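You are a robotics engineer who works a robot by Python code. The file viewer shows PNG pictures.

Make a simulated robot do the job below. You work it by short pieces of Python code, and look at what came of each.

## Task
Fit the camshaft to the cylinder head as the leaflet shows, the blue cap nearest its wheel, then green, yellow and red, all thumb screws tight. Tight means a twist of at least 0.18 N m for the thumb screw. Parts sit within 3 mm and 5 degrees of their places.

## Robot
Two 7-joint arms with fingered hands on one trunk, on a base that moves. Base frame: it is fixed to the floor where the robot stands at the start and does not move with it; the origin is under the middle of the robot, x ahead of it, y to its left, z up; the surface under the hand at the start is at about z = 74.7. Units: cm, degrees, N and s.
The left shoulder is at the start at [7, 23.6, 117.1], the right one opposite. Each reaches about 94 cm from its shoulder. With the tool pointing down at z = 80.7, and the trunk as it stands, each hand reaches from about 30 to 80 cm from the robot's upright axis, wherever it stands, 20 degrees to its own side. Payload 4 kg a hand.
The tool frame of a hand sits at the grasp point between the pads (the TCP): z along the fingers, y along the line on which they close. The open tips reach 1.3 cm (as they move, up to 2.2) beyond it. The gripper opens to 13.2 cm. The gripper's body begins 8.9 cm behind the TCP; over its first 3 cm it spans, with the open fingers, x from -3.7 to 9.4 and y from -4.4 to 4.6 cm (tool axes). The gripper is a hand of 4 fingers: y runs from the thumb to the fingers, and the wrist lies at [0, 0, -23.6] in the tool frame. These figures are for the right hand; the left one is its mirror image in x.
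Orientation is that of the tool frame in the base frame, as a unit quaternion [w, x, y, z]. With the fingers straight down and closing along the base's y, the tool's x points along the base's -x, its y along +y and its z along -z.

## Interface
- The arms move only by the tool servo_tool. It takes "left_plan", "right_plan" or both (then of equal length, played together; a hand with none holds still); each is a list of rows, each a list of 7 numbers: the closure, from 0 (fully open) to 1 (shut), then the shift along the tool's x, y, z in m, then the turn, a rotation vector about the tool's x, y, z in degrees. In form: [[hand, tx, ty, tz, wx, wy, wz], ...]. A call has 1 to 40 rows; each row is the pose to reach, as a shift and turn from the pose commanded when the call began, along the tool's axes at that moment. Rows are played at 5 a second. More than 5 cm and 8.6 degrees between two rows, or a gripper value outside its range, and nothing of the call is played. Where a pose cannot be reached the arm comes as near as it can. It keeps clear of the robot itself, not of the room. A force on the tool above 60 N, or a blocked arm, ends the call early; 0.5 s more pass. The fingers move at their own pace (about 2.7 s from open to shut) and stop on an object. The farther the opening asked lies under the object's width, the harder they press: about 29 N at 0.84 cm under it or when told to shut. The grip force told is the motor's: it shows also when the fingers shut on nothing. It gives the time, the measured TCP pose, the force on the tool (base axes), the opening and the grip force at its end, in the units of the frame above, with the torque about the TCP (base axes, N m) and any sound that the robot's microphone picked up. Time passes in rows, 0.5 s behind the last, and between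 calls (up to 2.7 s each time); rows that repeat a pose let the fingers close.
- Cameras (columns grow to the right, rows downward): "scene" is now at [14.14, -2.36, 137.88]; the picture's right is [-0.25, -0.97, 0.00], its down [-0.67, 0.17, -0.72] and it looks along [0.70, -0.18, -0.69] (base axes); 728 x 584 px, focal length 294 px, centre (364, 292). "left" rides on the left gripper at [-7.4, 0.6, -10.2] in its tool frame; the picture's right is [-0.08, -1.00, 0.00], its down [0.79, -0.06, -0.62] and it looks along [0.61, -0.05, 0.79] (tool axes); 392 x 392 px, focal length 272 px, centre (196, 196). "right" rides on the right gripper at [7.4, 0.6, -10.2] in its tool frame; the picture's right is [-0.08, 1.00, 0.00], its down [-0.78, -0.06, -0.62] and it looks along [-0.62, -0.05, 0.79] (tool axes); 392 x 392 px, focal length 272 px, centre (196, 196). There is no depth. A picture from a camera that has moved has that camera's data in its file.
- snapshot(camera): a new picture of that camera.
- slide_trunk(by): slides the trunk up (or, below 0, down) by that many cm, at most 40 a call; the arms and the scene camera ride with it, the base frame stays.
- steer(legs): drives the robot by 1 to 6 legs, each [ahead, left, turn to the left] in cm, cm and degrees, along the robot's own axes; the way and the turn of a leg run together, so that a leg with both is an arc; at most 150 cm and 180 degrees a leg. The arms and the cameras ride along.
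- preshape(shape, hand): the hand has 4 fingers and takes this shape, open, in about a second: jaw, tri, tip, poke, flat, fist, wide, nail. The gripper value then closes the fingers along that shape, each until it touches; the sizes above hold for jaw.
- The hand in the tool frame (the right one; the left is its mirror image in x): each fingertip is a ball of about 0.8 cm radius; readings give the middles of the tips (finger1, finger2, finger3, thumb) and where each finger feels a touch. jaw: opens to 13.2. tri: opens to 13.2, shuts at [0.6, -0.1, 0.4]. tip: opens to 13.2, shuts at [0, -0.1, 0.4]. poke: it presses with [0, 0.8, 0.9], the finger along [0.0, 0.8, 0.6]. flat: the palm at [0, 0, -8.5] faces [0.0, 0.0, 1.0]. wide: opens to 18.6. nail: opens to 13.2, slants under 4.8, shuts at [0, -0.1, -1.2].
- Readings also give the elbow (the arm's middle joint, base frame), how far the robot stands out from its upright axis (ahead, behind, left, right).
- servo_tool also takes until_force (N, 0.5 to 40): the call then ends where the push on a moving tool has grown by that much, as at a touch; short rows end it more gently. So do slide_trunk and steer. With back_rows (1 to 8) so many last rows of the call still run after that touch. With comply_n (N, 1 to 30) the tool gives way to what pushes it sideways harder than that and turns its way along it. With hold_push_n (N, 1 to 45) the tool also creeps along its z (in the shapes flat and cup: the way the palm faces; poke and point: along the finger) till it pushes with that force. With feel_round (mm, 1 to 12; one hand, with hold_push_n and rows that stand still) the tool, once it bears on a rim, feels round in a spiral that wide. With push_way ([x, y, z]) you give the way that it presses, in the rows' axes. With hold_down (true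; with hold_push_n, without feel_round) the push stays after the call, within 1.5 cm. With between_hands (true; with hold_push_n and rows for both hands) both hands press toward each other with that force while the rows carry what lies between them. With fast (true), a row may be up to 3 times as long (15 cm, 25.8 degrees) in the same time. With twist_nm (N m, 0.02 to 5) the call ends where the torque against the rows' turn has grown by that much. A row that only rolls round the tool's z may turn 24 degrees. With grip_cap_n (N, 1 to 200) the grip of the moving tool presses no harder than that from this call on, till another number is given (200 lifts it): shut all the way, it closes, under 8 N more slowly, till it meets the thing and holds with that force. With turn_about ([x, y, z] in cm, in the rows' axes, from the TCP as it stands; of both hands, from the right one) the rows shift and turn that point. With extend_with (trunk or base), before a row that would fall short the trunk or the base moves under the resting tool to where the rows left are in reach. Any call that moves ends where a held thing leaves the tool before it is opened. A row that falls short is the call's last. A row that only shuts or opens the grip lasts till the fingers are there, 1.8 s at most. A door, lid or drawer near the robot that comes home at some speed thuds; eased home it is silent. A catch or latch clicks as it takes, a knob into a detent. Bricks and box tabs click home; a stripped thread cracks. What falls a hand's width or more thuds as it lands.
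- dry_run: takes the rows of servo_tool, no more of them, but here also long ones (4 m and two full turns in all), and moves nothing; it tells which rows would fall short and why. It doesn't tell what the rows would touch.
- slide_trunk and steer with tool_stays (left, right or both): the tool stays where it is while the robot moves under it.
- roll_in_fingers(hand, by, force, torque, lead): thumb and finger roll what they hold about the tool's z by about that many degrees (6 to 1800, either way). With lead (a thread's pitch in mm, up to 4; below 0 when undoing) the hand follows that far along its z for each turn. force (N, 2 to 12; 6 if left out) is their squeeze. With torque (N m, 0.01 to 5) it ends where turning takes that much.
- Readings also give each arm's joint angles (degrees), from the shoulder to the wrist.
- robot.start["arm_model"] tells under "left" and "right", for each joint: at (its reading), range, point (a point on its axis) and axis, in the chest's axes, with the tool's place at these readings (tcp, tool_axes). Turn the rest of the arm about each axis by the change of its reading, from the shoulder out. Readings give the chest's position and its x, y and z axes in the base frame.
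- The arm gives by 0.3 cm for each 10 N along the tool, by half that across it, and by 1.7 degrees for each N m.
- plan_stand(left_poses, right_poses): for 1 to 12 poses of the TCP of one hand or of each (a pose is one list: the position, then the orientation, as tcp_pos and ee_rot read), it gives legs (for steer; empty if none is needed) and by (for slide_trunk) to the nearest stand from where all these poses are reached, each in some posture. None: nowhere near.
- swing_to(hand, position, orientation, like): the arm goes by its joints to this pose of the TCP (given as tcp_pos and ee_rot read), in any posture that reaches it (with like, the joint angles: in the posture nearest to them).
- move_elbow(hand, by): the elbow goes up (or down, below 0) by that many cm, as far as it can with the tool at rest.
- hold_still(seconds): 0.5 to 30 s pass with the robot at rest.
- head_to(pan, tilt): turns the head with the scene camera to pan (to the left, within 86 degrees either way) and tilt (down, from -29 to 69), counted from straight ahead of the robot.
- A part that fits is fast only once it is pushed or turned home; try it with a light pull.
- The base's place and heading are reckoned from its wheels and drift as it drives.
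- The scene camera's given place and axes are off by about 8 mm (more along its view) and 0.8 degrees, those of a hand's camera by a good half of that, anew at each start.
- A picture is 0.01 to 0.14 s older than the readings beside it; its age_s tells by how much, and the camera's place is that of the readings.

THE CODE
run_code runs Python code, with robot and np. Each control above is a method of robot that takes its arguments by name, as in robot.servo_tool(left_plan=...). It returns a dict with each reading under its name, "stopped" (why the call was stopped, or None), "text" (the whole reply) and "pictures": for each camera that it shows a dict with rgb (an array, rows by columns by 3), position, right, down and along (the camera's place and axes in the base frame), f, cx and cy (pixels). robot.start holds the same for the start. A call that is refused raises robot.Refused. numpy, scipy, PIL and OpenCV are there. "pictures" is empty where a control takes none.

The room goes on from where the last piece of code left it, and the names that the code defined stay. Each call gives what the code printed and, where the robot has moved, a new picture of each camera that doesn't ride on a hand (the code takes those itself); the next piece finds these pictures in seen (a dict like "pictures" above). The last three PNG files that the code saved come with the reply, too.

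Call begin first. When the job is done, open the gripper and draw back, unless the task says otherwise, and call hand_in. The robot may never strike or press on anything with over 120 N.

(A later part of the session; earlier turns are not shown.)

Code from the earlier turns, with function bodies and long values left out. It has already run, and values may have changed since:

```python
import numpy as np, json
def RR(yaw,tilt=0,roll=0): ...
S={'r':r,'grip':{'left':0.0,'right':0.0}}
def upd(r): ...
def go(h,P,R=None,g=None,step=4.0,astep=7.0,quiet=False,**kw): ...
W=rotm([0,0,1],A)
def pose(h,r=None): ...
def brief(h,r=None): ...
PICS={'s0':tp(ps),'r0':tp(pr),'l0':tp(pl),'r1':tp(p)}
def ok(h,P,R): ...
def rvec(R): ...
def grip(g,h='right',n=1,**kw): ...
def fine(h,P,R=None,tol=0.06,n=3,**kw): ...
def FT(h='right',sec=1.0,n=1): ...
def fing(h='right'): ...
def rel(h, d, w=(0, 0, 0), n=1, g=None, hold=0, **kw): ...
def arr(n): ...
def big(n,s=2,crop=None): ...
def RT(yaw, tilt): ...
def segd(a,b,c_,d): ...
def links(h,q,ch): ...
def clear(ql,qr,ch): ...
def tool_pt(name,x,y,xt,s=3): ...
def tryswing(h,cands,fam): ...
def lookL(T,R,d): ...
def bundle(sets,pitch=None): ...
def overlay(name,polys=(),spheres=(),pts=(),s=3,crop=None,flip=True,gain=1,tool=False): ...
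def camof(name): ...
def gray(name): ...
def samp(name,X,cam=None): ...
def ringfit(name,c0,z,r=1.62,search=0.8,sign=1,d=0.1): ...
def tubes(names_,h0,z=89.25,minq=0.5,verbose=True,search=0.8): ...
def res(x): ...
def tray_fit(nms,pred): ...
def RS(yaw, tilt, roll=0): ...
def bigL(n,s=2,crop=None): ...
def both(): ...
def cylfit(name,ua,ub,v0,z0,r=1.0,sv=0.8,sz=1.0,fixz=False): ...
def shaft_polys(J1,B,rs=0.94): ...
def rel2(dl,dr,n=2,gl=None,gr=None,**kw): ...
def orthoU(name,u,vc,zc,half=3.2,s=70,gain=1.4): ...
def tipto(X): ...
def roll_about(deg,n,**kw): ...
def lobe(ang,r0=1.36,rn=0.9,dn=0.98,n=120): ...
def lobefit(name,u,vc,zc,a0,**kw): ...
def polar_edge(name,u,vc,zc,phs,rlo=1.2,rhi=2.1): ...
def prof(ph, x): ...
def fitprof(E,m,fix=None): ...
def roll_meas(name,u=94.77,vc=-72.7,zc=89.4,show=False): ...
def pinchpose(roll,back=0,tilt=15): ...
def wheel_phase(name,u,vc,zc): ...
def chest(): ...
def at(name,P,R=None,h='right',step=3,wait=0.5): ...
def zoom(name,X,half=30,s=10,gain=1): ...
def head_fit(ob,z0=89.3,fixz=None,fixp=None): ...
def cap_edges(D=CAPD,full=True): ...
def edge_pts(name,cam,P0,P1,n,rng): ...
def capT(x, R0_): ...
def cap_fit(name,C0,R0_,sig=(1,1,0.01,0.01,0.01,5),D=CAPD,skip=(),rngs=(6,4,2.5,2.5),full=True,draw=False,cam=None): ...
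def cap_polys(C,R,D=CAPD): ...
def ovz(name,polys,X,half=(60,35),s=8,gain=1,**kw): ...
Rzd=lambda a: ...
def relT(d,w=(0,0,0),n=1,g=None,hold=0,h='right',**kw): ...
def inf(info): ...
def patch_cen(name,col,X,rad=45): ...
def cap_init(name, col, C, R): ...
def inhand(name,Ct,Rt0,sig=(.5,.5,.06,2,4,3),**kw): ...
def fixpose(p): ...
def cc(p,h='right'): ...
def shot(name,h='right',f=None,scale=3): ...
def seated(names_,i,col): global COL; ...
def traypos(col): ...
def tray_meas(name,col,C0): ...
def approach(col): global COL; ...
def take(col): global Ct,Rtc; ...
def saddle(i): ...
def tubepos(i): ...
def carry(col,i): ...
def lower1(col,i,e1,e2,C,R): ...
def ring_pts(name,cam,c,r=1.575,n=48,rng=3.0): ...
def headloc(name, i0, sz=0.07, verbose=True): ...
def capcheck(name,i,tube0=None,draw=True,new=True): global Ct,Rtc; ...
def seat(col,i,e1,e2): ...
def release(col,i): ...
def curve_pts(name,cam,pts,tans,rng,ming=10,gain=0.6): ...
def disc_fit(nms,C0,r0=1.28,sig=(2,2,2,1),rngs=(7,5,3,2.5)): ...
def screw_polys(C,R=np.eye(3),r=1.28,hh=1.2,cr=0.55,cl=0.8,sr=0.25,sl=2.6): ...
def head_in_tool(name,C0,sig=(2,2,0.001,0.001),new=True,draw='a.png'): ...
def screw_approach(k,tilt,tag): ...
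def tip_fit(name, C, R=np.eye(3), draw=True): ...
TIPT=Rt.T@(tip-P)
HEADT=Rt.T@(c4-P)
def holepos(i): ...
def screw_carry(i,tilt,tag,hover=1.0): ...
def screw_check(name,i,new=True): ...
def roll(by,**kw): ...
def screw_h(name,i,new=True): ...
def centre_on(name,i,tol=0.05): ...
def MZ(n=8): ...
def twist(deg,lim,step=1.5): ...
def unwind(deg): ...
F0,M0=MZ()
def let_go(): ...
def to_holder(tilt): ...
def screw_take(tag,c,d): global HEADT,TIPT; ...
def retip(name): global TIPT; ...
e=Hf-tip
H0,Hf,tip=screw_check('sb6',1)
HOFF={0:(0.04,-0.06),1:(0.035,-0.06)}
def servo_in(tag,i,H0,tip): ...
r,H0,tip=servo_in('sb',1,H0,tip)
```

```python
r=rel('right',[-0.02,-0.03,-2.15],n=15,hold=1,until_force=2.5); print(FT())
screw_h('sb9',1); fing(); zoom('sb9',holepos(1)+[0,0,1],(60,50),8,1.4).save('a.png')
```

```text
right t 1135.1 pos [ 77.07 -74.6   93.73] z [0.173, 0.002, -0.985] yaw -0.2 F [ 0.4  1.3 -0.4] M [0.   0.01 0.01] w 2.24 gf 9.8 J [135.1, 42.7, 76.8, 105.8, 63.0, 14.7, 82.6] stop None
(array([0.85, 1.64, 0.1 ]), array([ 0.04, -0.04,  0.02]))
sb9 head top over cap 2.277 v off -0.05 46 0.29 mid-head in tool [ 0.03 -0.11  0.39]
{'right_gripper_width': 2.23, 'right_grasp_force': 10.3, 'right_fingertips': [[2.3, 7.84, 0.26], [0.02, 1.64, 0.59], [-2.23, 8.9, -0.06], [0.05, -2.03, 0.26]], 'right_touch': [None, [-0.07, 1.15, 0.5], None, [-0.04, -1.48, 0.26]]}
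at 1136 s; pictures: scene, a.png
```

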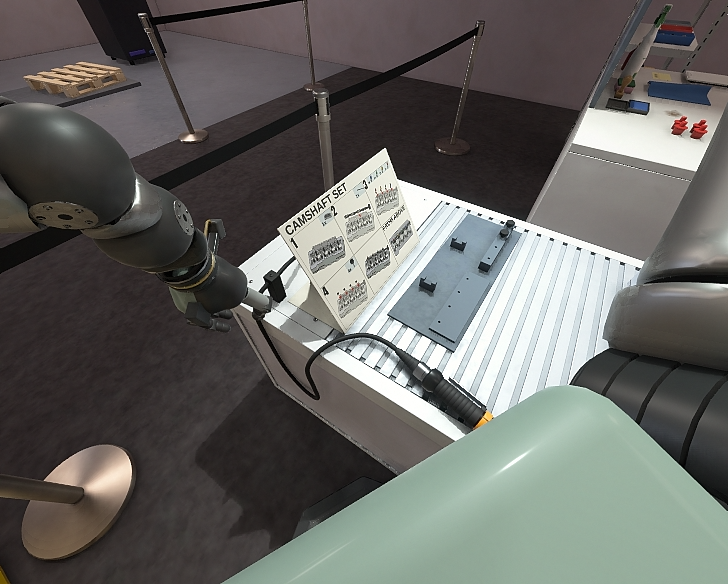

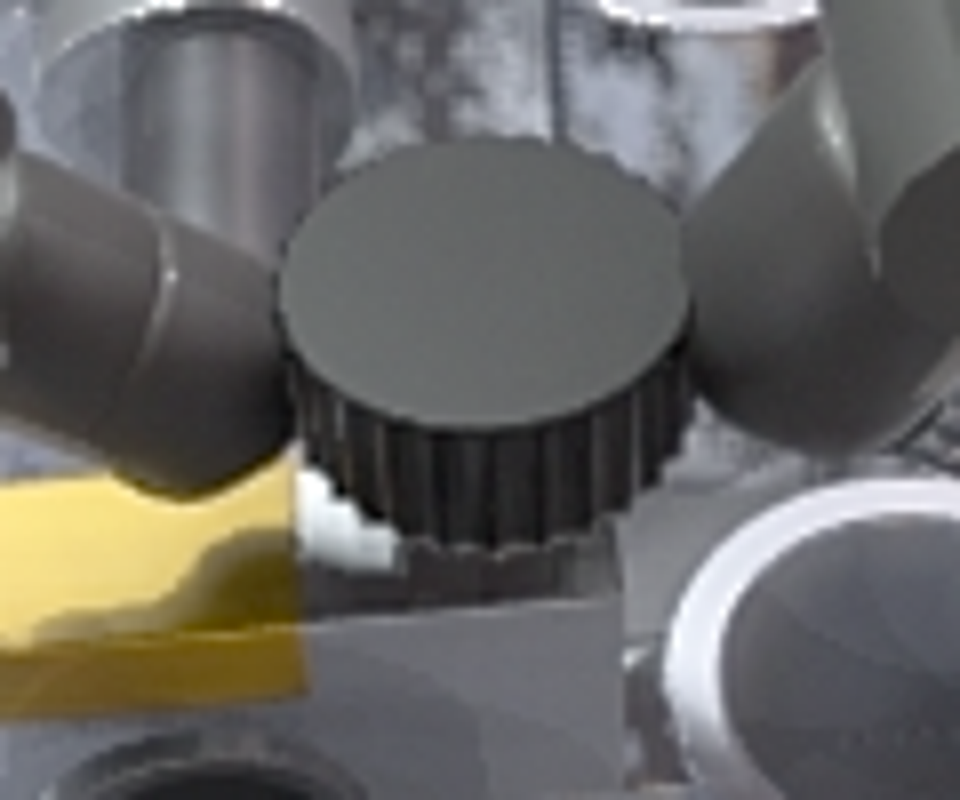

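```python
def upright(tag,i):
    grip(0.70,n=2); c,d=screw_h(tag+'10',i)
    Pg=c-[0,0,0.55]-RR(0)@np.array([0.06,-0.07,0.42])
    assert ok('right',Pg,RR(0))
    r=go('right',Pg,RR(0),step=0.5,astep=3,until_force=4); assert not r['stopped']
    for k in range(3):
        if np.abs(centre_on(tag+'11',i,tol=0.07)).max()<=0.07: break
upright('sb',1)
grip(0.765,n=1)
r=roll(540,force=6,torque=0.08,lead=0.95); S['grip']['right']=0.77; screw_h('sb12',1)
```

```text
sb10 head top over cap 2.252 v off -0.02 47 0.45 mid-head in tool [ 0.03 -0.03  0.41]
right t 1139.3 pos [ 77.32 -74.59  93.99] z [0.003, -0.008, -1.0] yaw 0.0 F [ 0.4 -0.5 -1. ] M [ 0.01 -0.   -0.01] w 4.19 gf 0.0 J [133.9, 44.1, 79.0, 97.6, 63.0, 26.3, 89.2] stop None
sb11 head top over cap 2.179 v off -0.03 41 0.32 mid-head in tool [ 0.03 -0.04  0.5 ]
centre by [ 0.03  0.03 -0.08]
right t 1140.0 pos [ 77.37 -74.66  93.62] z [-0.002, -0.002, -1.0] yaw 0.2 F [-0.5 -0.3  0.4] M [-0.01 -0.01  0.02] w 4.19 gf 0.1 J [134.2, 44.5, 79.1, 97.1, 63.2, 26.8, 89.5] stop None
sb11 head top over cap 2.191 v off -0.02 40 0.35 mid-head in tool [ 0.02 -0.08  0.41]
centre by [ 0.04 -0.01  0.01]
{'fingers rolled': 540.0, 'strokes': 6}
TEXT: head pan, tilt: [-27.0, 49.9]
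fingers rolled: 540.0
strokes: 6
right t 1198.7 pos [ 77.36 -74.61  93.37] z [-0.005, 0.007, -1.0] yaw 179.3 F [ 1.2 -0.7 -1. ] M [-0.03  0.01  0.01] w 4.69 gf 0.0 J [116.5, 48.6, 77.8, 92.6, 81.4, 16.9, -82.9] stop None
sb12 head top over cap 2.067 v off 0.04 46 0.42 mid-head in tool [ 0.07 -0.06  0.17]
at 1199 s; pictures: scene
```

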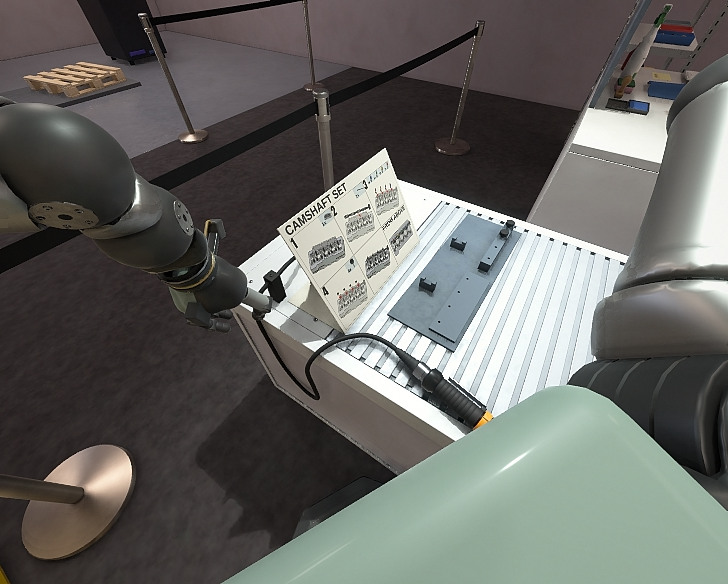

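```python
fing(); big('sb12',2).save('b.png')
S['grip']['right']=0.66
r=rel('right',[0,0,4],n=4,hold=1,until_force=4); assert not r['stopped']
rows=[[0.66,0,0,0,0,0,float(179.3*k/22)] for k in range(1,23)]
print(robot.dry_run(right_plan=rows)['text'][:200])
r=upd(robot.servo_tool(right_plan=rows,until_force=6)); brief('right')
shot('sb13'); big('sb13',3).save('a.png')
```

```text
{'right_gripper_width': 4.69, 'right_grasp_force': 0.0, 'right_fingertips': [[2.33, 10.23, -1.22], [0.08, 3.23, 0.67], [-2.28, 9.91, -0.86], [-0.03, -3.38, 0.41]]}
right t 1200.7 pos [ 77.35 -74.64  97.39] z [-0.003, 0.006, -1.0] yaw 179.2 F [-0.7  0.1  0. ] M [ 0.01 -0.01 -0.03] w 4.63 gf 0.0 J [127.6, 45.5, 72.5, 93.3, 77.7, 24.7, -83.9] stop None
every row is in reach
right fingertips at the last pose, as now bent (base frame): [[88.5, -44.1, 98.6], [92.5, -50.6, 96.8], [93.0, -43.0, 98.7], [94.0, -56.6, 97.0]]
right t 1205.6 pos [ 77.44 -74.62  97.47] z [-0.007, 0.009, -1.0] yaw -0.2 F [-0.2  0.3  0.4] M [ 0.02 -0.    0.  ] w 4.63 gf 0.1 J [155.0, 38.2, 79.2, 98.9, 42.7, 39.4, 81.1] stop None
at 1206 s; pictures: scene, b.png, a.png
```

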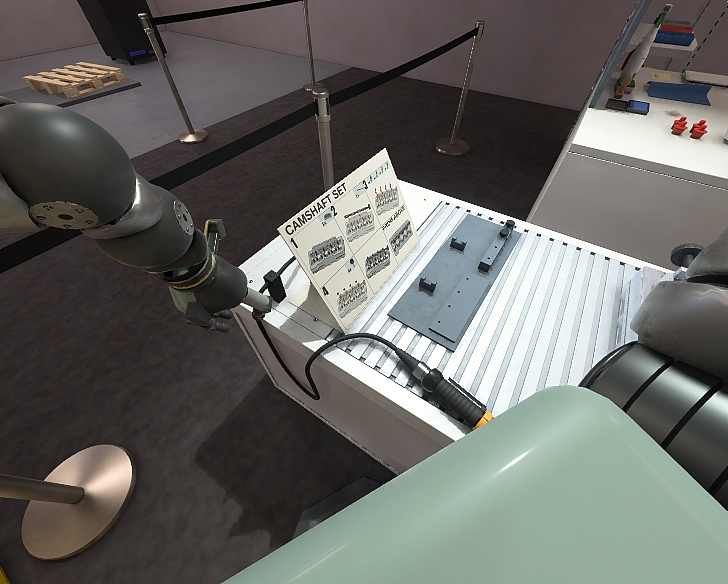

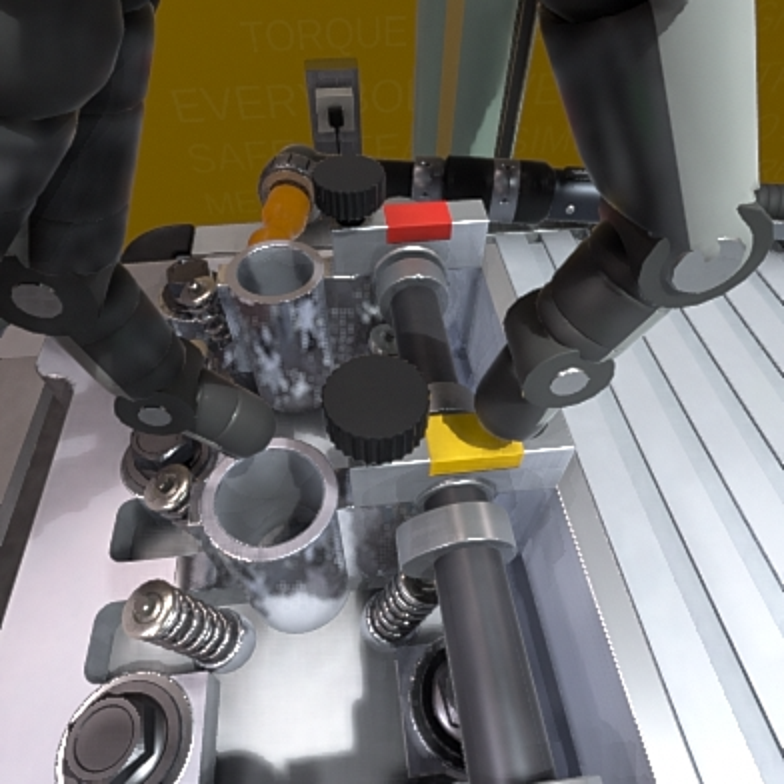

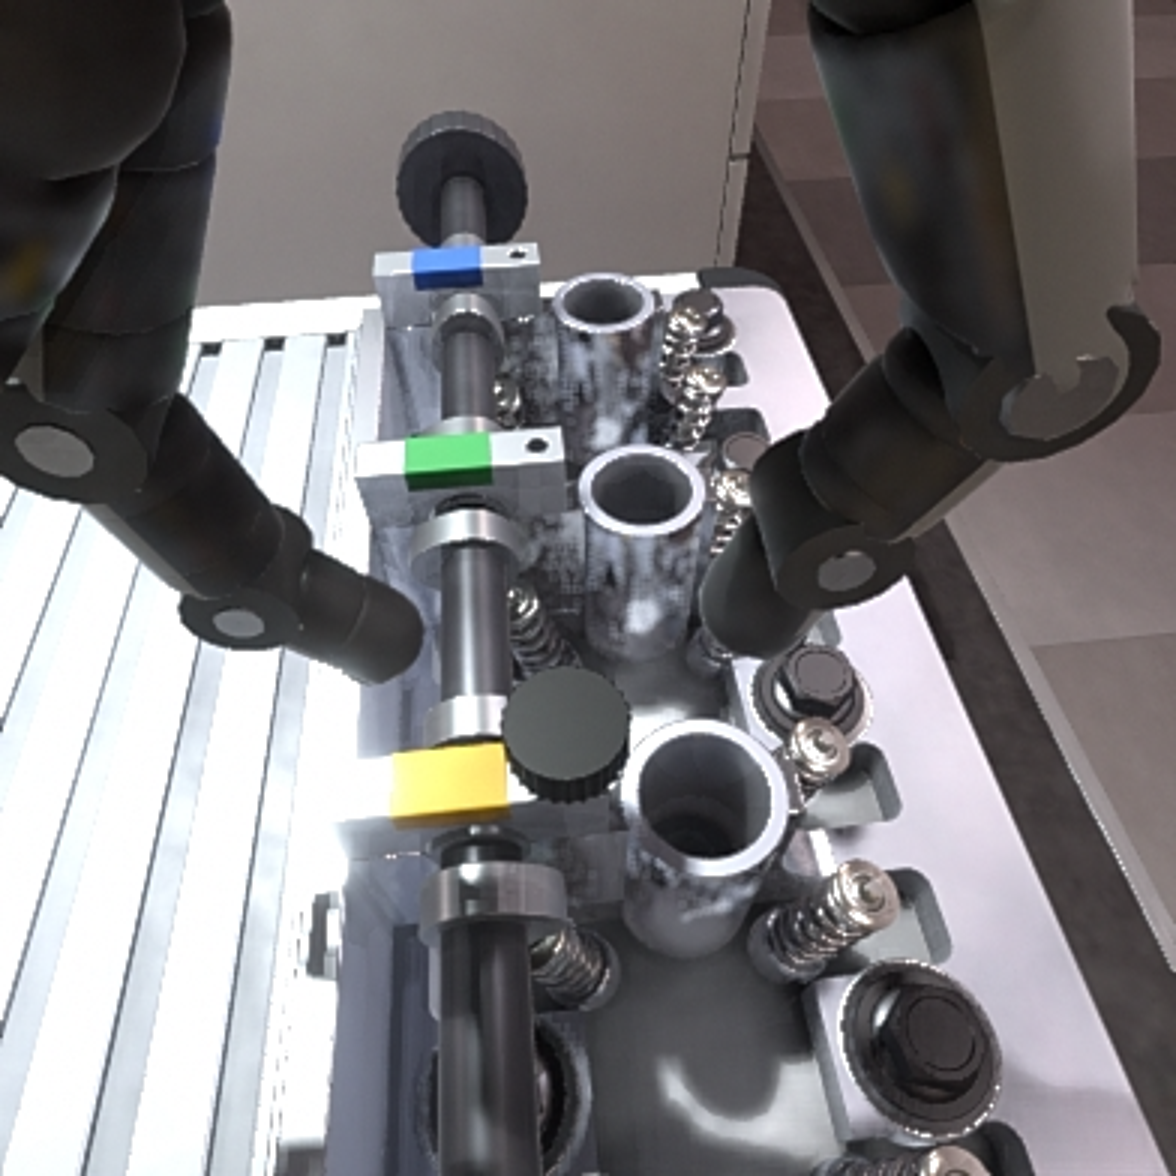

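```python
def yaw_now():
    R=pose('right')[1]; return np.degrees(np.arctan2(-R[0,1],R[1,1]))
TA=[0.03,-0.06,0]
def to_yaw(y,g=0.72):
    d=yaw_now()-y; n=max(1,int(np.ceil(abs(d)/8)))
    r=upd(robot.servo_tool(right_plan=[[g,0,0,0,0,0,float(d*k/n)] for k in range(1,n+1)],turn_about=TA,until_force=6)); S['grip']['right']=g
    if r['stopped']: brief('right'); raise RuntimeError('stopped while unwinding')
def noise(r):
    for k in r:
        if 'sound' in k.lower() or 'heard' in k.lower(): print('SOUND',k,r[k])
def stroke(deg,lim,step,cap):
    r=grip(1.0,n=1,grip_cap_n=cap); t=r.get('right_touch'); assert t and t[1] and t[3],t
    y0=yaw_now(); n=int(np.ceil(deg/step))
    r=upd(robot.servo_tool(right_plan=[[1.0,0,0,0.00095*deg*k/n/360,0,0,float(deg*k/n)] for k in range(1,n+1)],twist_nm=lim,turn_about=TA)); noise(r)
    print('stroke %.0f deg  F'%(y0-yaw_now()),(W.T@np.array(r['right_wrist_force'])).round(1),'Mz %.2f'%r['right_moment'][2],'stop',(r['stopped'] or '')[:70]); return r
def run_down(tag,i,nmax=16,Y=50):
    for k in range(nmax):
        to_yaw(Y)
        if k%2==0: centre_on(tag+'r',i,tol=0.1)
        r=stroke(2*Y,0.09,6,10)
        if r['stopped']:
            F_,M_=MZ(4); print('   held %.3f'%M_[2])
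            if M_[2]>0.05: grip(0.72,n=1); return True
        grip(0.72,n=1)
    return False
c,d=screw_h('sb13',1,False); Pg=c-[0,0,0.55]-RR(0)@np.array([0.06,-0.07,0.42])
r=go('right',Pg+[0,0,2],RR(0),g=0.68,step=1,until_force=3)
r=go('right',Pg,RR(0),step=0.5,until_force=3); assert not r['stopped']
centre_on('sb14',1,tol=0.07)
print(run_down('sb',1,nmax=3))
```

```text
sb13 head top over cap 2.107 v off -0.01 46 0.55 mid-head in tool [0.09 0.05 4.2 ]
right t 1206.8 pos [ 77.3  -74.68  95.55] z [-0.004, 0.002, -1.0] yaw -0.1 F [-0.1  0.2 -0.1] M [ 0.02 -0.   -0.01] w 4.17 gf 0.0 J [153.5, 39.6, 80.7, 99.8, 41.7, 36.6, 80.2] stop None
right t 1208.0 pos [ 77.39 -74.47  93.54] z [0.008, -0.003, -1.0] yaw -0.1 F [ 0.7  0.6 -0.1] M [-0.02  0.03  0.03] w 4.17 gf 0.0 J [152.2, 41.1, 82.5, 100.6, 40.6, 33.5, 79.7] stop None
sb14 head top over cap 2.062 v off -0.01 44 0.36 mid-head in tool [ 0.17 -0.23  0.41]
centre by [-0.11 -0.16  0.01]
right t 1208.5 pos [ 77.28 -74.54  93.63] z [0.008, -0.003, -1.0] yaw -0.1 F [ 0.1 -0.8 -0.7] M [ 0.02  0.   -0.01] w 4.17 gf 0.0 J [152.3, 41.1, 82.2, 100.7, 40.7, 33.5, 79.5] stop None
sbr head top over cap 2.217 v off 0.03 47 0.43 mid-head in tool [-0.07 -0.22  0.5 ]
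centre by [ 0.2   0.   -0.08]
right t 1211.0 pos [ 77.36 -74.56  93.53] z [0.005, -0.003, -1.0] yaw 50.3 F [ 0.2  0.6 -0.2] M [ 0.   -0.02  0.  ] w 3.64 gf 0.1 J [142.8, 42.9, 80.7, 99.0, 52.6, 30.1, 34.7] stop None
stroke 100 deg  F [-0.1 -2.6  0.1] Mz -0.01 stop 
stroke 100 deg  F [-0.9 -3.6  0.9] Mz 0.02 stop 
sbr head top over cap 2.111 v off 0.02 47 0.54 mid-head in tool [0.2  0.06 0.31]
centre by [-0.19 -0.03  0.11]
right t 1231.8 pos [ 77.26 -74.68  93.62] z [0.005, -0.003, -1.0] yaw 50.3 F [ 1.1 -0.1 -0.6] M [-0.03 -0.   -0.01] w 3.79 gf 0.2 J [134.6, 44.3, 79.3, 97.7, 62.3, 26.4, 38.5] stop None
stroke 100 deg  F [3.4 1.9 1.4] Mz 0.01 stop 
False
at 1239 s; pictures: scene
```

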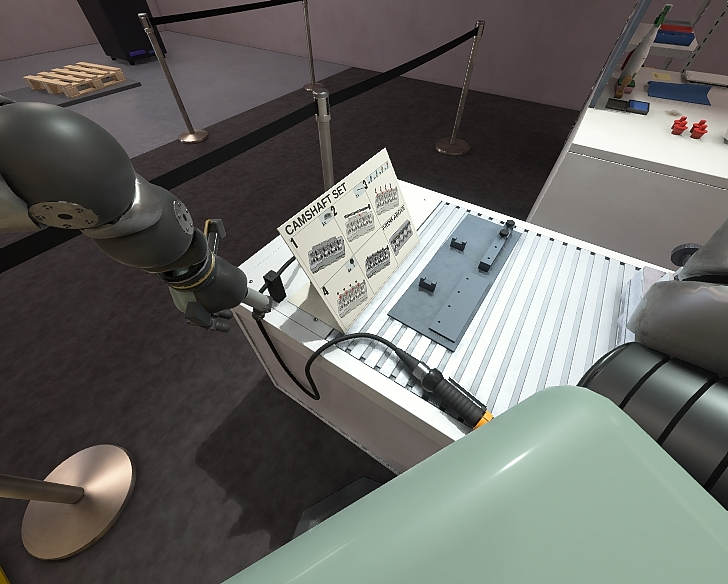

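```python
def centre_on(name,i,tol=0.05,gain=0.65):
    c,d=screw_h(name,i); P,Rt=PICS[name]['pose']; e=c-[0,0,0.55]-(P+Rt@np.array([0.05,-0.07,0.42]))
    if np.abs(e).max()>tol:
        R=pose('right')[1]; dl=R.T@(e*gain)/100
        upd(robot.servo_tool(right_plan=[[float(S['grip']['right']),*map(float,dl),0,0,0]]*2)); print('centred by',e.round(2))
    return e
print(run_down('sb',1,nmax=10))
to_yaw(0); screw_h('sb15',1); big('sb15',2).save('a.png')
```

```text
sbr head top over cap 2.072 v off 0.05 47 0.46 mid-head in tool [ 0.03 -0.05  0.4 ]
stroke 100 deg  F [ 3.1 -0.7  1.2] Mz 0.03 stop 
stroke 100 deg  F [ 0.5  1.4 -0.2] Mz 0.04 stop 
sbr head top over cap 2.023 v off 0.03 47 0.46 mid-head in tool [ 0.11 -0.05  0.41]
stroke 100 deg  F [ 1.8 -0.5 -0.1] Mz 0.03 stop 
stroke 100 deg  F [-0.8  0.8  0.1] Mz 0.02 stop 
sbr head top over cap 1.964 v off 0.04 47 0.47 mid-head in tool [-0.04 -0.11  0.49]
stroke 100 deg  F [1.4 1.7 0.4] Mz 0.02 stop 
stroke 100 deg  F [ 4.2 -0.8 -0.1] Mz 0.05 stop 
sbr head top over cap 1.922 v off 0.03 47 0.46 mid-head in tool [-0.01 -0.12  0.39]
stroke 44 deg  F [-0.3  0.3  0.4] Mz 0.04 stop stopped in row 8 (right hand): the torque grew by the amount asked; th
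   held 0.053
True
sb15 head top over cap 1.831 v off 0.01 43 0.32 mid-head in tool [ 0.04 -0.11  0.38]
at 1311 s; pictures: scene, a.png
```

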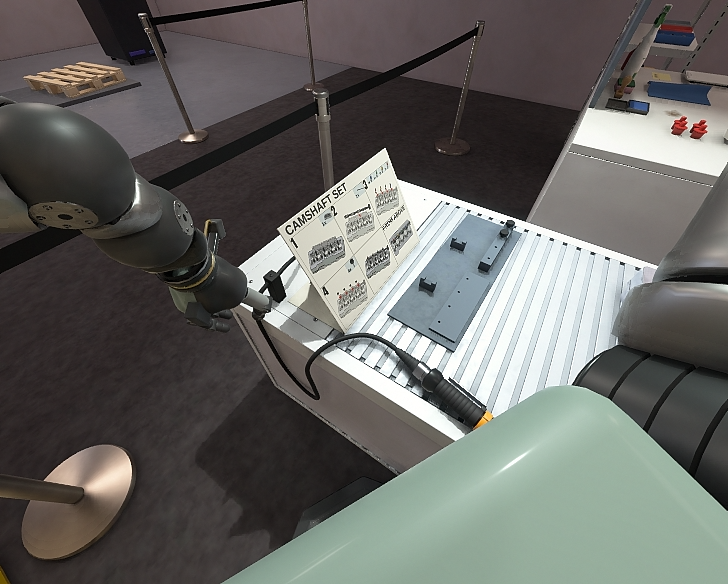

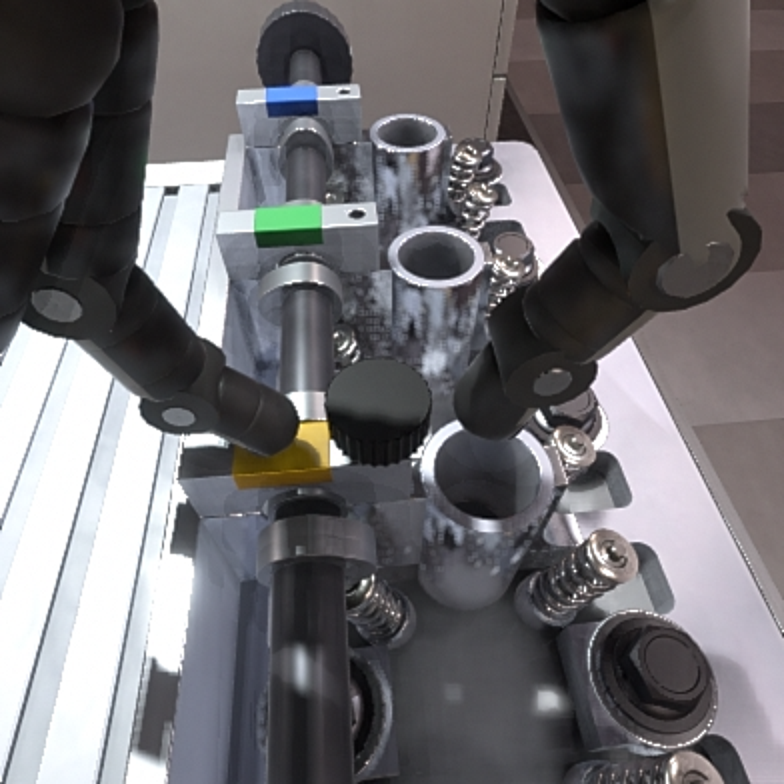

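```python
def tighten(tag,i,target=0.26,Y=50):
    global M0
    for rep in range(3):
        to_yaw(Y); centre_on(tag+'t',i,tol=0.1)
        F0,M0=MZ(6); r=grip(1.0,n=2,grip_cap_n=22); t=r.get('right_touch'); assert t and t[1] and t[3]
        tq=0.0; first=True
        while yaw_now()>-Y+6:
            deg=min(yaw_now()+Y,14 if first else max(5,min(30,(target+0.012-tq)/0.003))); first=False
            tq=twist(deg,max(0.06,target+0.04-tq),step=2); noise(S['r'])
            if tq>=target: return tq
        grip(0.72,n=1)
    return tq
print('final',tighten('sb',1))
```

```text
sbt head top over cap 1.916 v off 0.02 47 0.39 mid-head in tool [ 0.03 -0.22  0.33]
centred by [ 0.12 -0.08  0.09]
right t 1320.2 pos [ 77.33 -74.63  93.31] z [0.002, 0.002, -1.0] yaw 36.5 F [ 3.1 -0.5 -0.1] M [0.05 0.06 0.12] w 2.09 gf 22.2 J [135.3, 44.6, 79.7, 97.4, 61.5, 26.9, 52.5] stop None
   F [ 2.38 -0.43 -0.11] twist held 0.117
right t 1327.6 pos [ 77.36 -74.62  93.31] z [0.0, 0.0, -1.0] yaw 6.6 F [ 1.8  0.7 -0.4] M [0.07 0.03 0.2 ] w 2.08 gf 22.0 J [140.3, 43.7, 80.4, 98.2, 55.7, 29.4, 79.9] stop None
   F [ 2.76  0.37 -0.08] twist held 0.186
right t 1336.4 pos [ 77.46 -74.58  93.34] z [-0.0, 0.006, -1.0] yaw -22.0 F [0.3 2.2 0.6] M [ 0.06 -0.01  0.29] w 2.08 gf 21.9 J [145.7, 43.0, 81.0, 98.7, 49.7, 31.6, 105.8] stop None
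   F [ 0.42  2.64 -0.01] twist held 0.268
final 0.26833333333333337
at 1340 s; pictures: scene
```

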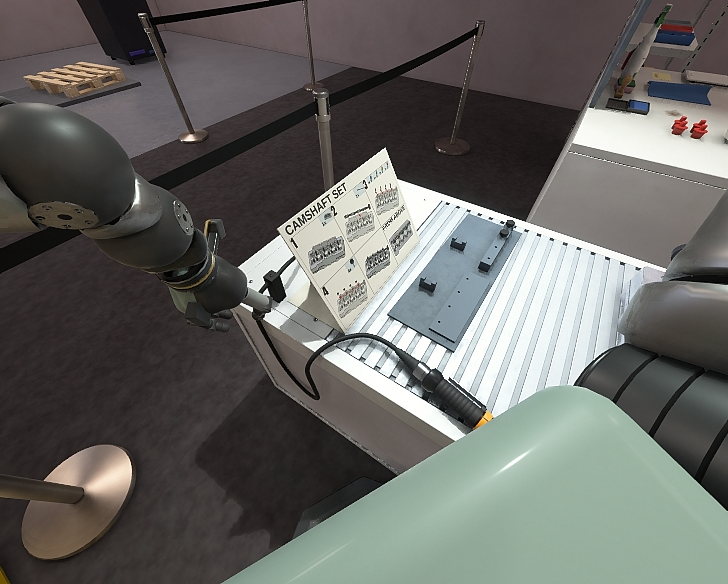

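```python
let_go(); to_holder(20)
c,d=screw_approach(2,20,'sc')
```

```text
right t 1345.3 pos [ 77.53 -74.54  99.82] z [0.001, 0.002, -1.0] yaw -22.5 F [ 0.2 -0.4  0.7] M [ 0.   -0.02  0.01] w 4.19 gf 0.1 J [149.8, 37.5, 75.4, 97.3, 53.3, 39.0, 108.6] stop None
right t 1353.2 pos [103.51 -31.3   82.9 ] z [0.343, 0.011, -0.939] yaw 0.0 F [ 0.5 -0.2  0. ] M [-0.02  0.03  0.01] w 4.19 gf 0.1 J [103.3, 29.0, 132.8, 53.3, 34.4, 25.1, 140.5] stop None
sc0 head [103.48 -31.48  80.83   1.28] 48 0.46 mid-head in tool [ 0.95 -0.21  2.46]
right t 1353.7 pos [103.3  -31.39  82.94] z [0.343, 0.009, -0.939] yaw 0.1 F [-0.4 -0.3  0.1] M [-0.01  0.   -0.04] w 4.19 gf 0.0 J [103.6, 28.7, 132.5, 54.3, 34.4, 24.6, 140.3] stop None
right t 1355.1 pos [103.39 -31.45  80.82] z [0.34, 0.009, -0.94] yaw -0.0 F [-0.3 -0.1 -0.2] M [-0.03 -0.   -0.01] w 4.19 gf 0.0 J [100.6, 29.6, 134.4, 52.2, 33.5, 23.8, 140.7] stop None
sc1 head [103.6  -31.5   80.83   1.28] 48 0.21 mid-head in tool [-0.01 -0.02  0.56]
left to go [ 0.05  0.05 -0.1 ]
at 1355 s; pictures: scene, a.png
```

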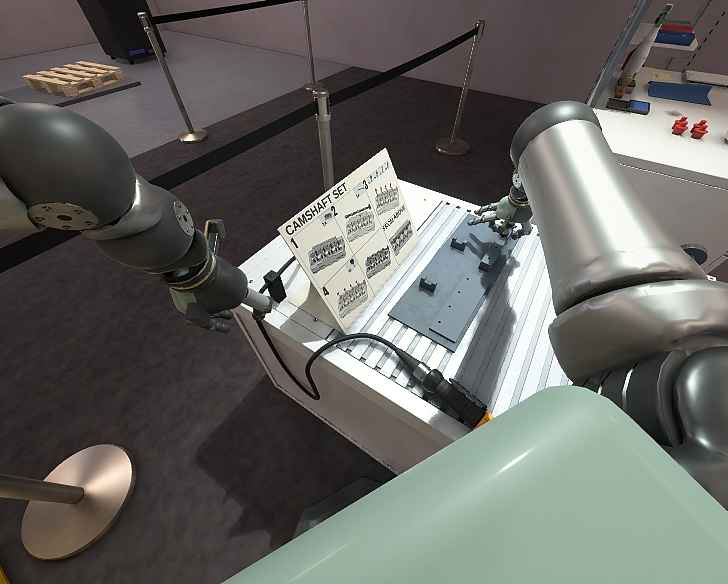

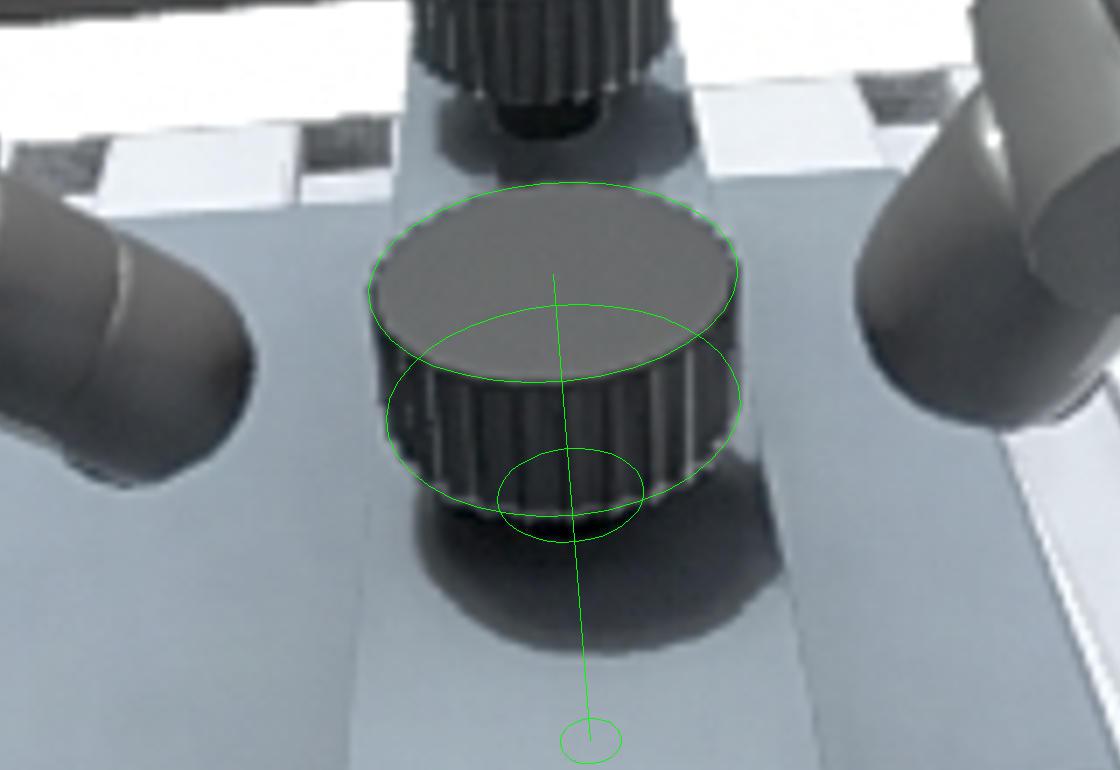

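```python
screw_take('sc',c,d)
screw_carry(2,20,'sc'); H0,Hf,tip=screw_check('sc5',2); tip=retip('sc5')
```

```text
right t 1355.7 pos [103.39 -31.57  80.76] z [0.34, 0.009, -0.94] yaw -0.0 F [0.4 0.5 0.5] M [-0.   -0.01 -0.01] w 4.19 gf 0.0 J [100.4, 29.8, 134.5, 51.8, 33.5, 24.0, 140.7] stop None
{'right_gripper_width': 2.26, 'right_grasp_force': 10.3, 'right_fingertips': [[2.28, 9.23, -0.27], [-0.01, 1.73, 0.52], [-2.23, 9.24, -0.35], [-0.01, -1.97, 0.33]], 'right_touch': [None, [0.01, 1.3, 0.53], None, [0.05, -1.3, 0.32]]}
right t 1359.0 pos [103.41 -31.53  82.23] z [0.343, 0.011, -0.939] yaw 0.1 F [ 0.7  0.2 -0.1] M [-0.02 -0.    0.03] w 2.24 gf 10.3 J [102.6, 29.3, 133.3, 53.3, 34.0, 24.5, 140.3] stop None
right t 1360.6 pos [103.42 -31.49  85.19] z [0.343, 0.011, -0.939] yaw 0.1 F [ 0.6 -0.2 -0.5] M [ 0.02 -0.04 -0.01] w 2.24 gf 10.0 J [106.5, 28.3, 131.2, 55.3, 35.1, 26.1, 139.6] stop None
sc2 head [103.57 -31.61  80.83   1.28] 46 0.14 mid-head in tool [ 0.01 -0.04  0.49]
sc4 head [103.62 -31.55  85.4    1.28] 47 0.18 mid-head in tool [ 0.01 -0.03  0.49]
sc4 tip off (near,side,r) [0.06 0.03 0.28] 23 res 0.15
tip in tool [ 1.47 -0.04  4.32] head [-0.18 -0.03 -0.03] tip-head [-0.06  0.03 -4.65]
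{'right_gripper_width': 2.24, 'right_grasp_force': 10.0, 'right_fingertips': [[2.25, 7.81, 0.41], [-0.01, 1.73, 0.52], [-2.29, 7.82, 0.32], [-0.01, -1.97, 0.33]], 'right_touch': [None, [0.06, 1.28, 0.46], None, [-0.03, -1.34, 0.25]]}
right t 1367.8 pos [ 87.54 -74.6   97.14] z [0.341, -0.003, -0.94] yaw -0.1 F [ 0.4 -0.1 -0.4] M [ 0.    0.01 -0.01] w 2.23 gf 10.0 J [143.3, 43.0, 79.3, 93.5, 56.1, 13.9, 89.9] stop None
sc5 head offset [-0.15  0.07  0.01  0.08] [0, 0, 47, 6] rms 0.11
   head moved in tool [-0.03  0.05  0.01] hole fit-model [-0.05 -0.06] r 0.32 q 0.94 to go (model hole) [-0.23  0.22 -0.99] (fit) [-0.28  0.15]
sc5 tip off (near,side,r) [ 0.25 -0.05  0.29] 23 res 0.24
tip v moved -0.02 (u fit says -0.20)
at 1368 s; pictures: scene, a.png, chk.png
```

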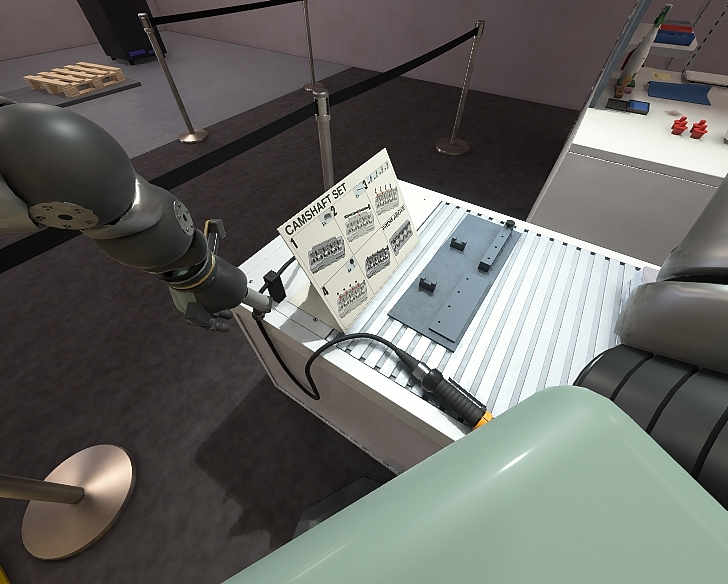

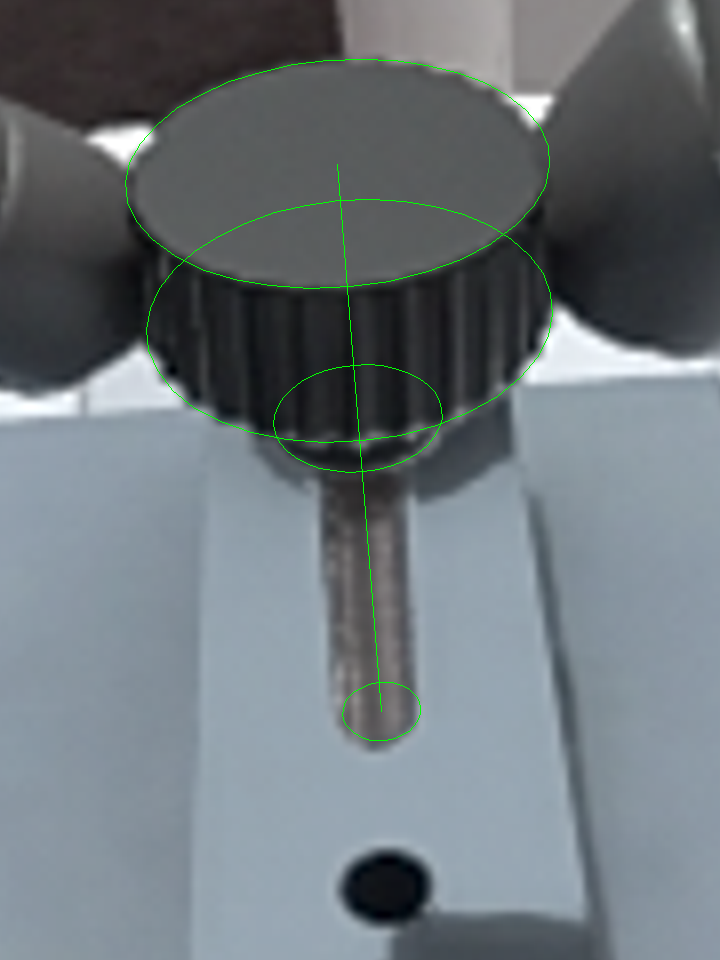

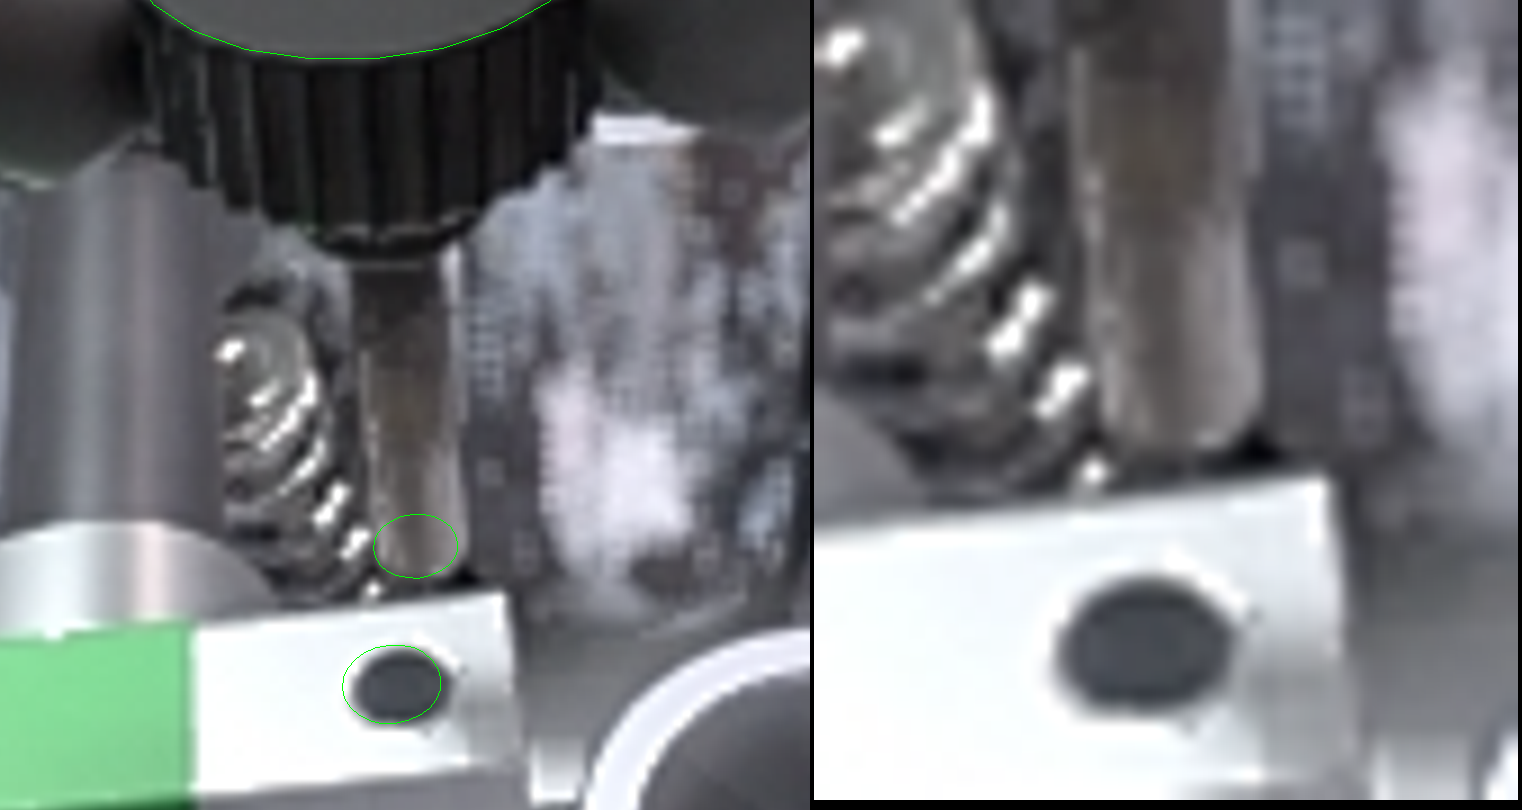

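```python
HOFF[2]=(-0.05,-0.06)
e=Hf-tip; print(e)
rel('right',[0.85*e[0],0.85*e[1],0],n=1,hold=1)
r=rel('right',[0,0,e[2]+0.35],n=4,hold=1,until_force=1.8)
H0,Hf,tip=screw_check('sc6',2)
```

```text
[-0.28  0.18 -0.99]
right t 1368.2 pos [ 87.39 -74.47  97.28] z [0.343, -0.003, -0.939] yaw -0.1 F [ 0.2  0.1 -0.1] M [-0.03  0.01  0.03] w 2.23 gf 10.4 J [143.1, 42.5, 79.3, 94.2, 56.2, 13.7, 89.7] stop None
right t 1369.4 pos [ 87.39 -74.53  96.63] z [0.339, -0.0, -0.941] yaw 0.0 F [ 0.2 -0.4 -0.4] M [0.03 0.01 0.  ] w 2.23 gf 10.3 J [142.8, 43.0, 80.0, 94.4, 55.8, 13.1, 89.5] stop None
sc6 head offset [-0.11  0.03  0.    0.04] [0, 0, 48, 0] rms 0.11
   head moved in tool [-0.03  0.05  0.01] hole fit-model [-0.06 -0.07] r 0.31 q 0.72 to go (model hole) [ 0.06  0.04 -0.42] (fit) [ 0.   -0.03]
at 1369 s; pictures: scene, chk.png
```

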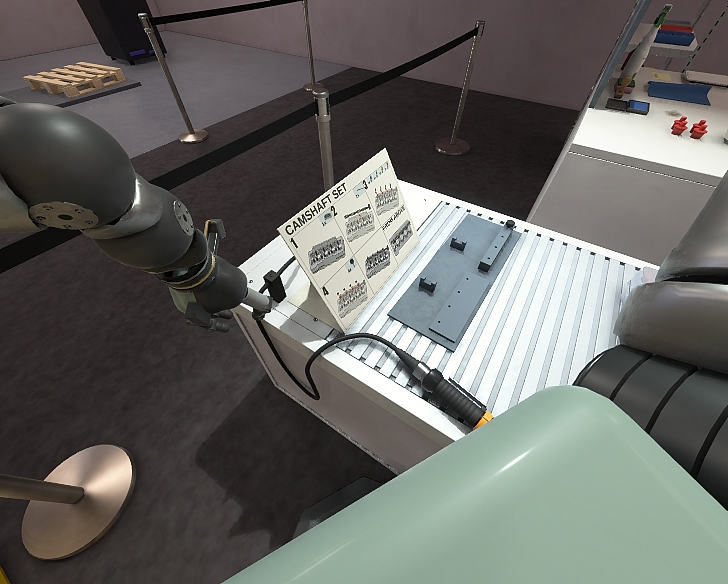

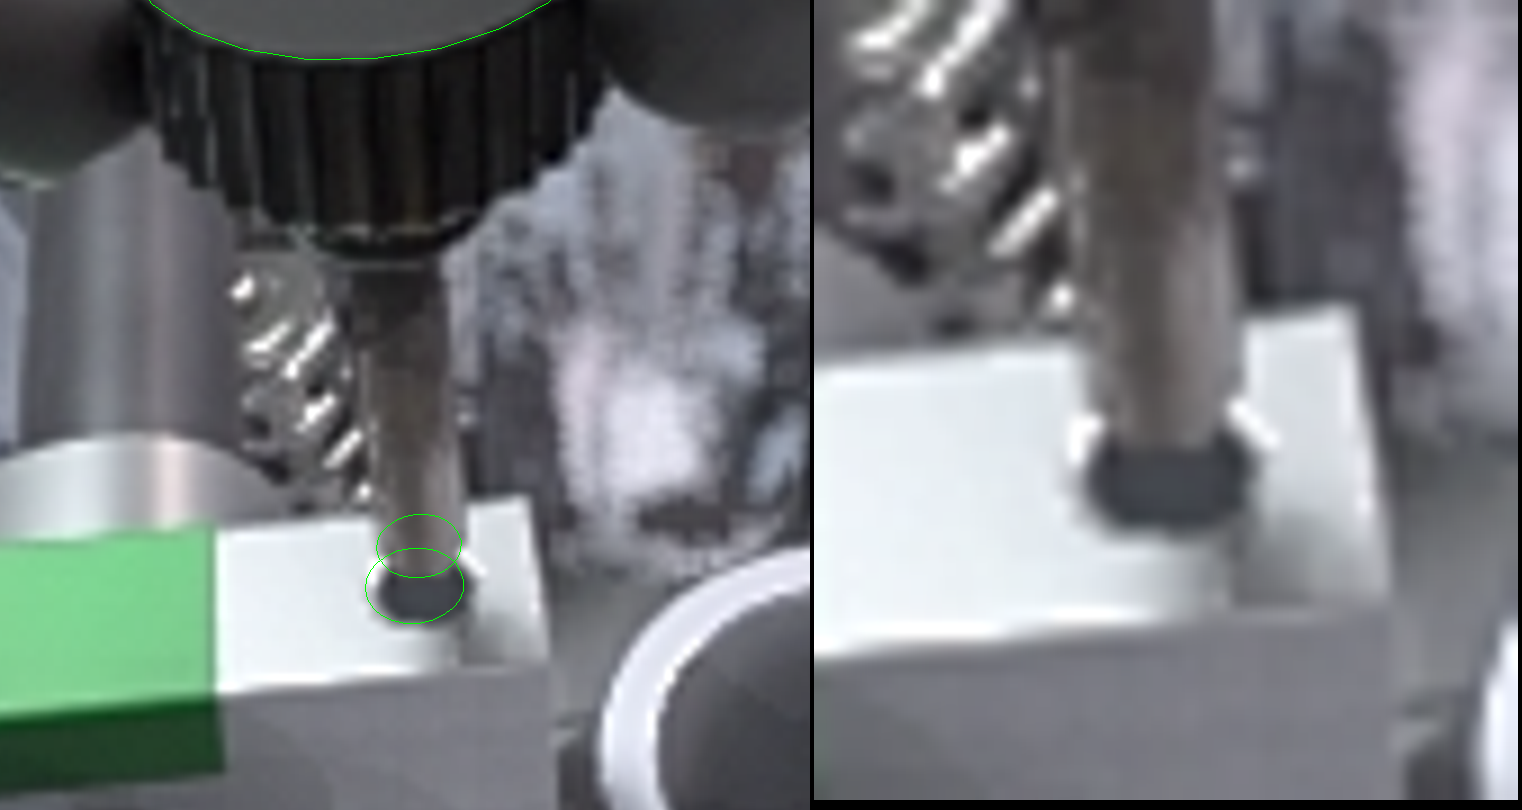

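```python
r,H0,tip=servo_in('sc',2,H0,tip)
```

```text
right t 1371.4 pos [ 87.39 -74.43  95.79] z [0.341, -0.003, -0.94] yaw -0.1 F [-0.3  0.1 -0.4] M [-0.04 -0.02 -0.02] w 2.23 gf 10.1 J [142.2, 43.6, 80.9, 94.6, 55.2, 12.2, 89.1] stop None
(array([ 0.36,  0.12, -0.27]), array([ 0.01, -0.01,  0.  ]))
sc8 head offset [-0.07  0.01  0.01  0.12] [0, 0, 45, 7] rms 0.12
   head moved in tool [-0.02  0.05  0.01] hole fit-model [-0.03 -0.05] r 0.36 q 0.58 to go (model hole) [0.1  0.03 0.46] (fit) [ 0.07 -0.02]
at 1372 s; pictures: scene, chk.png
```

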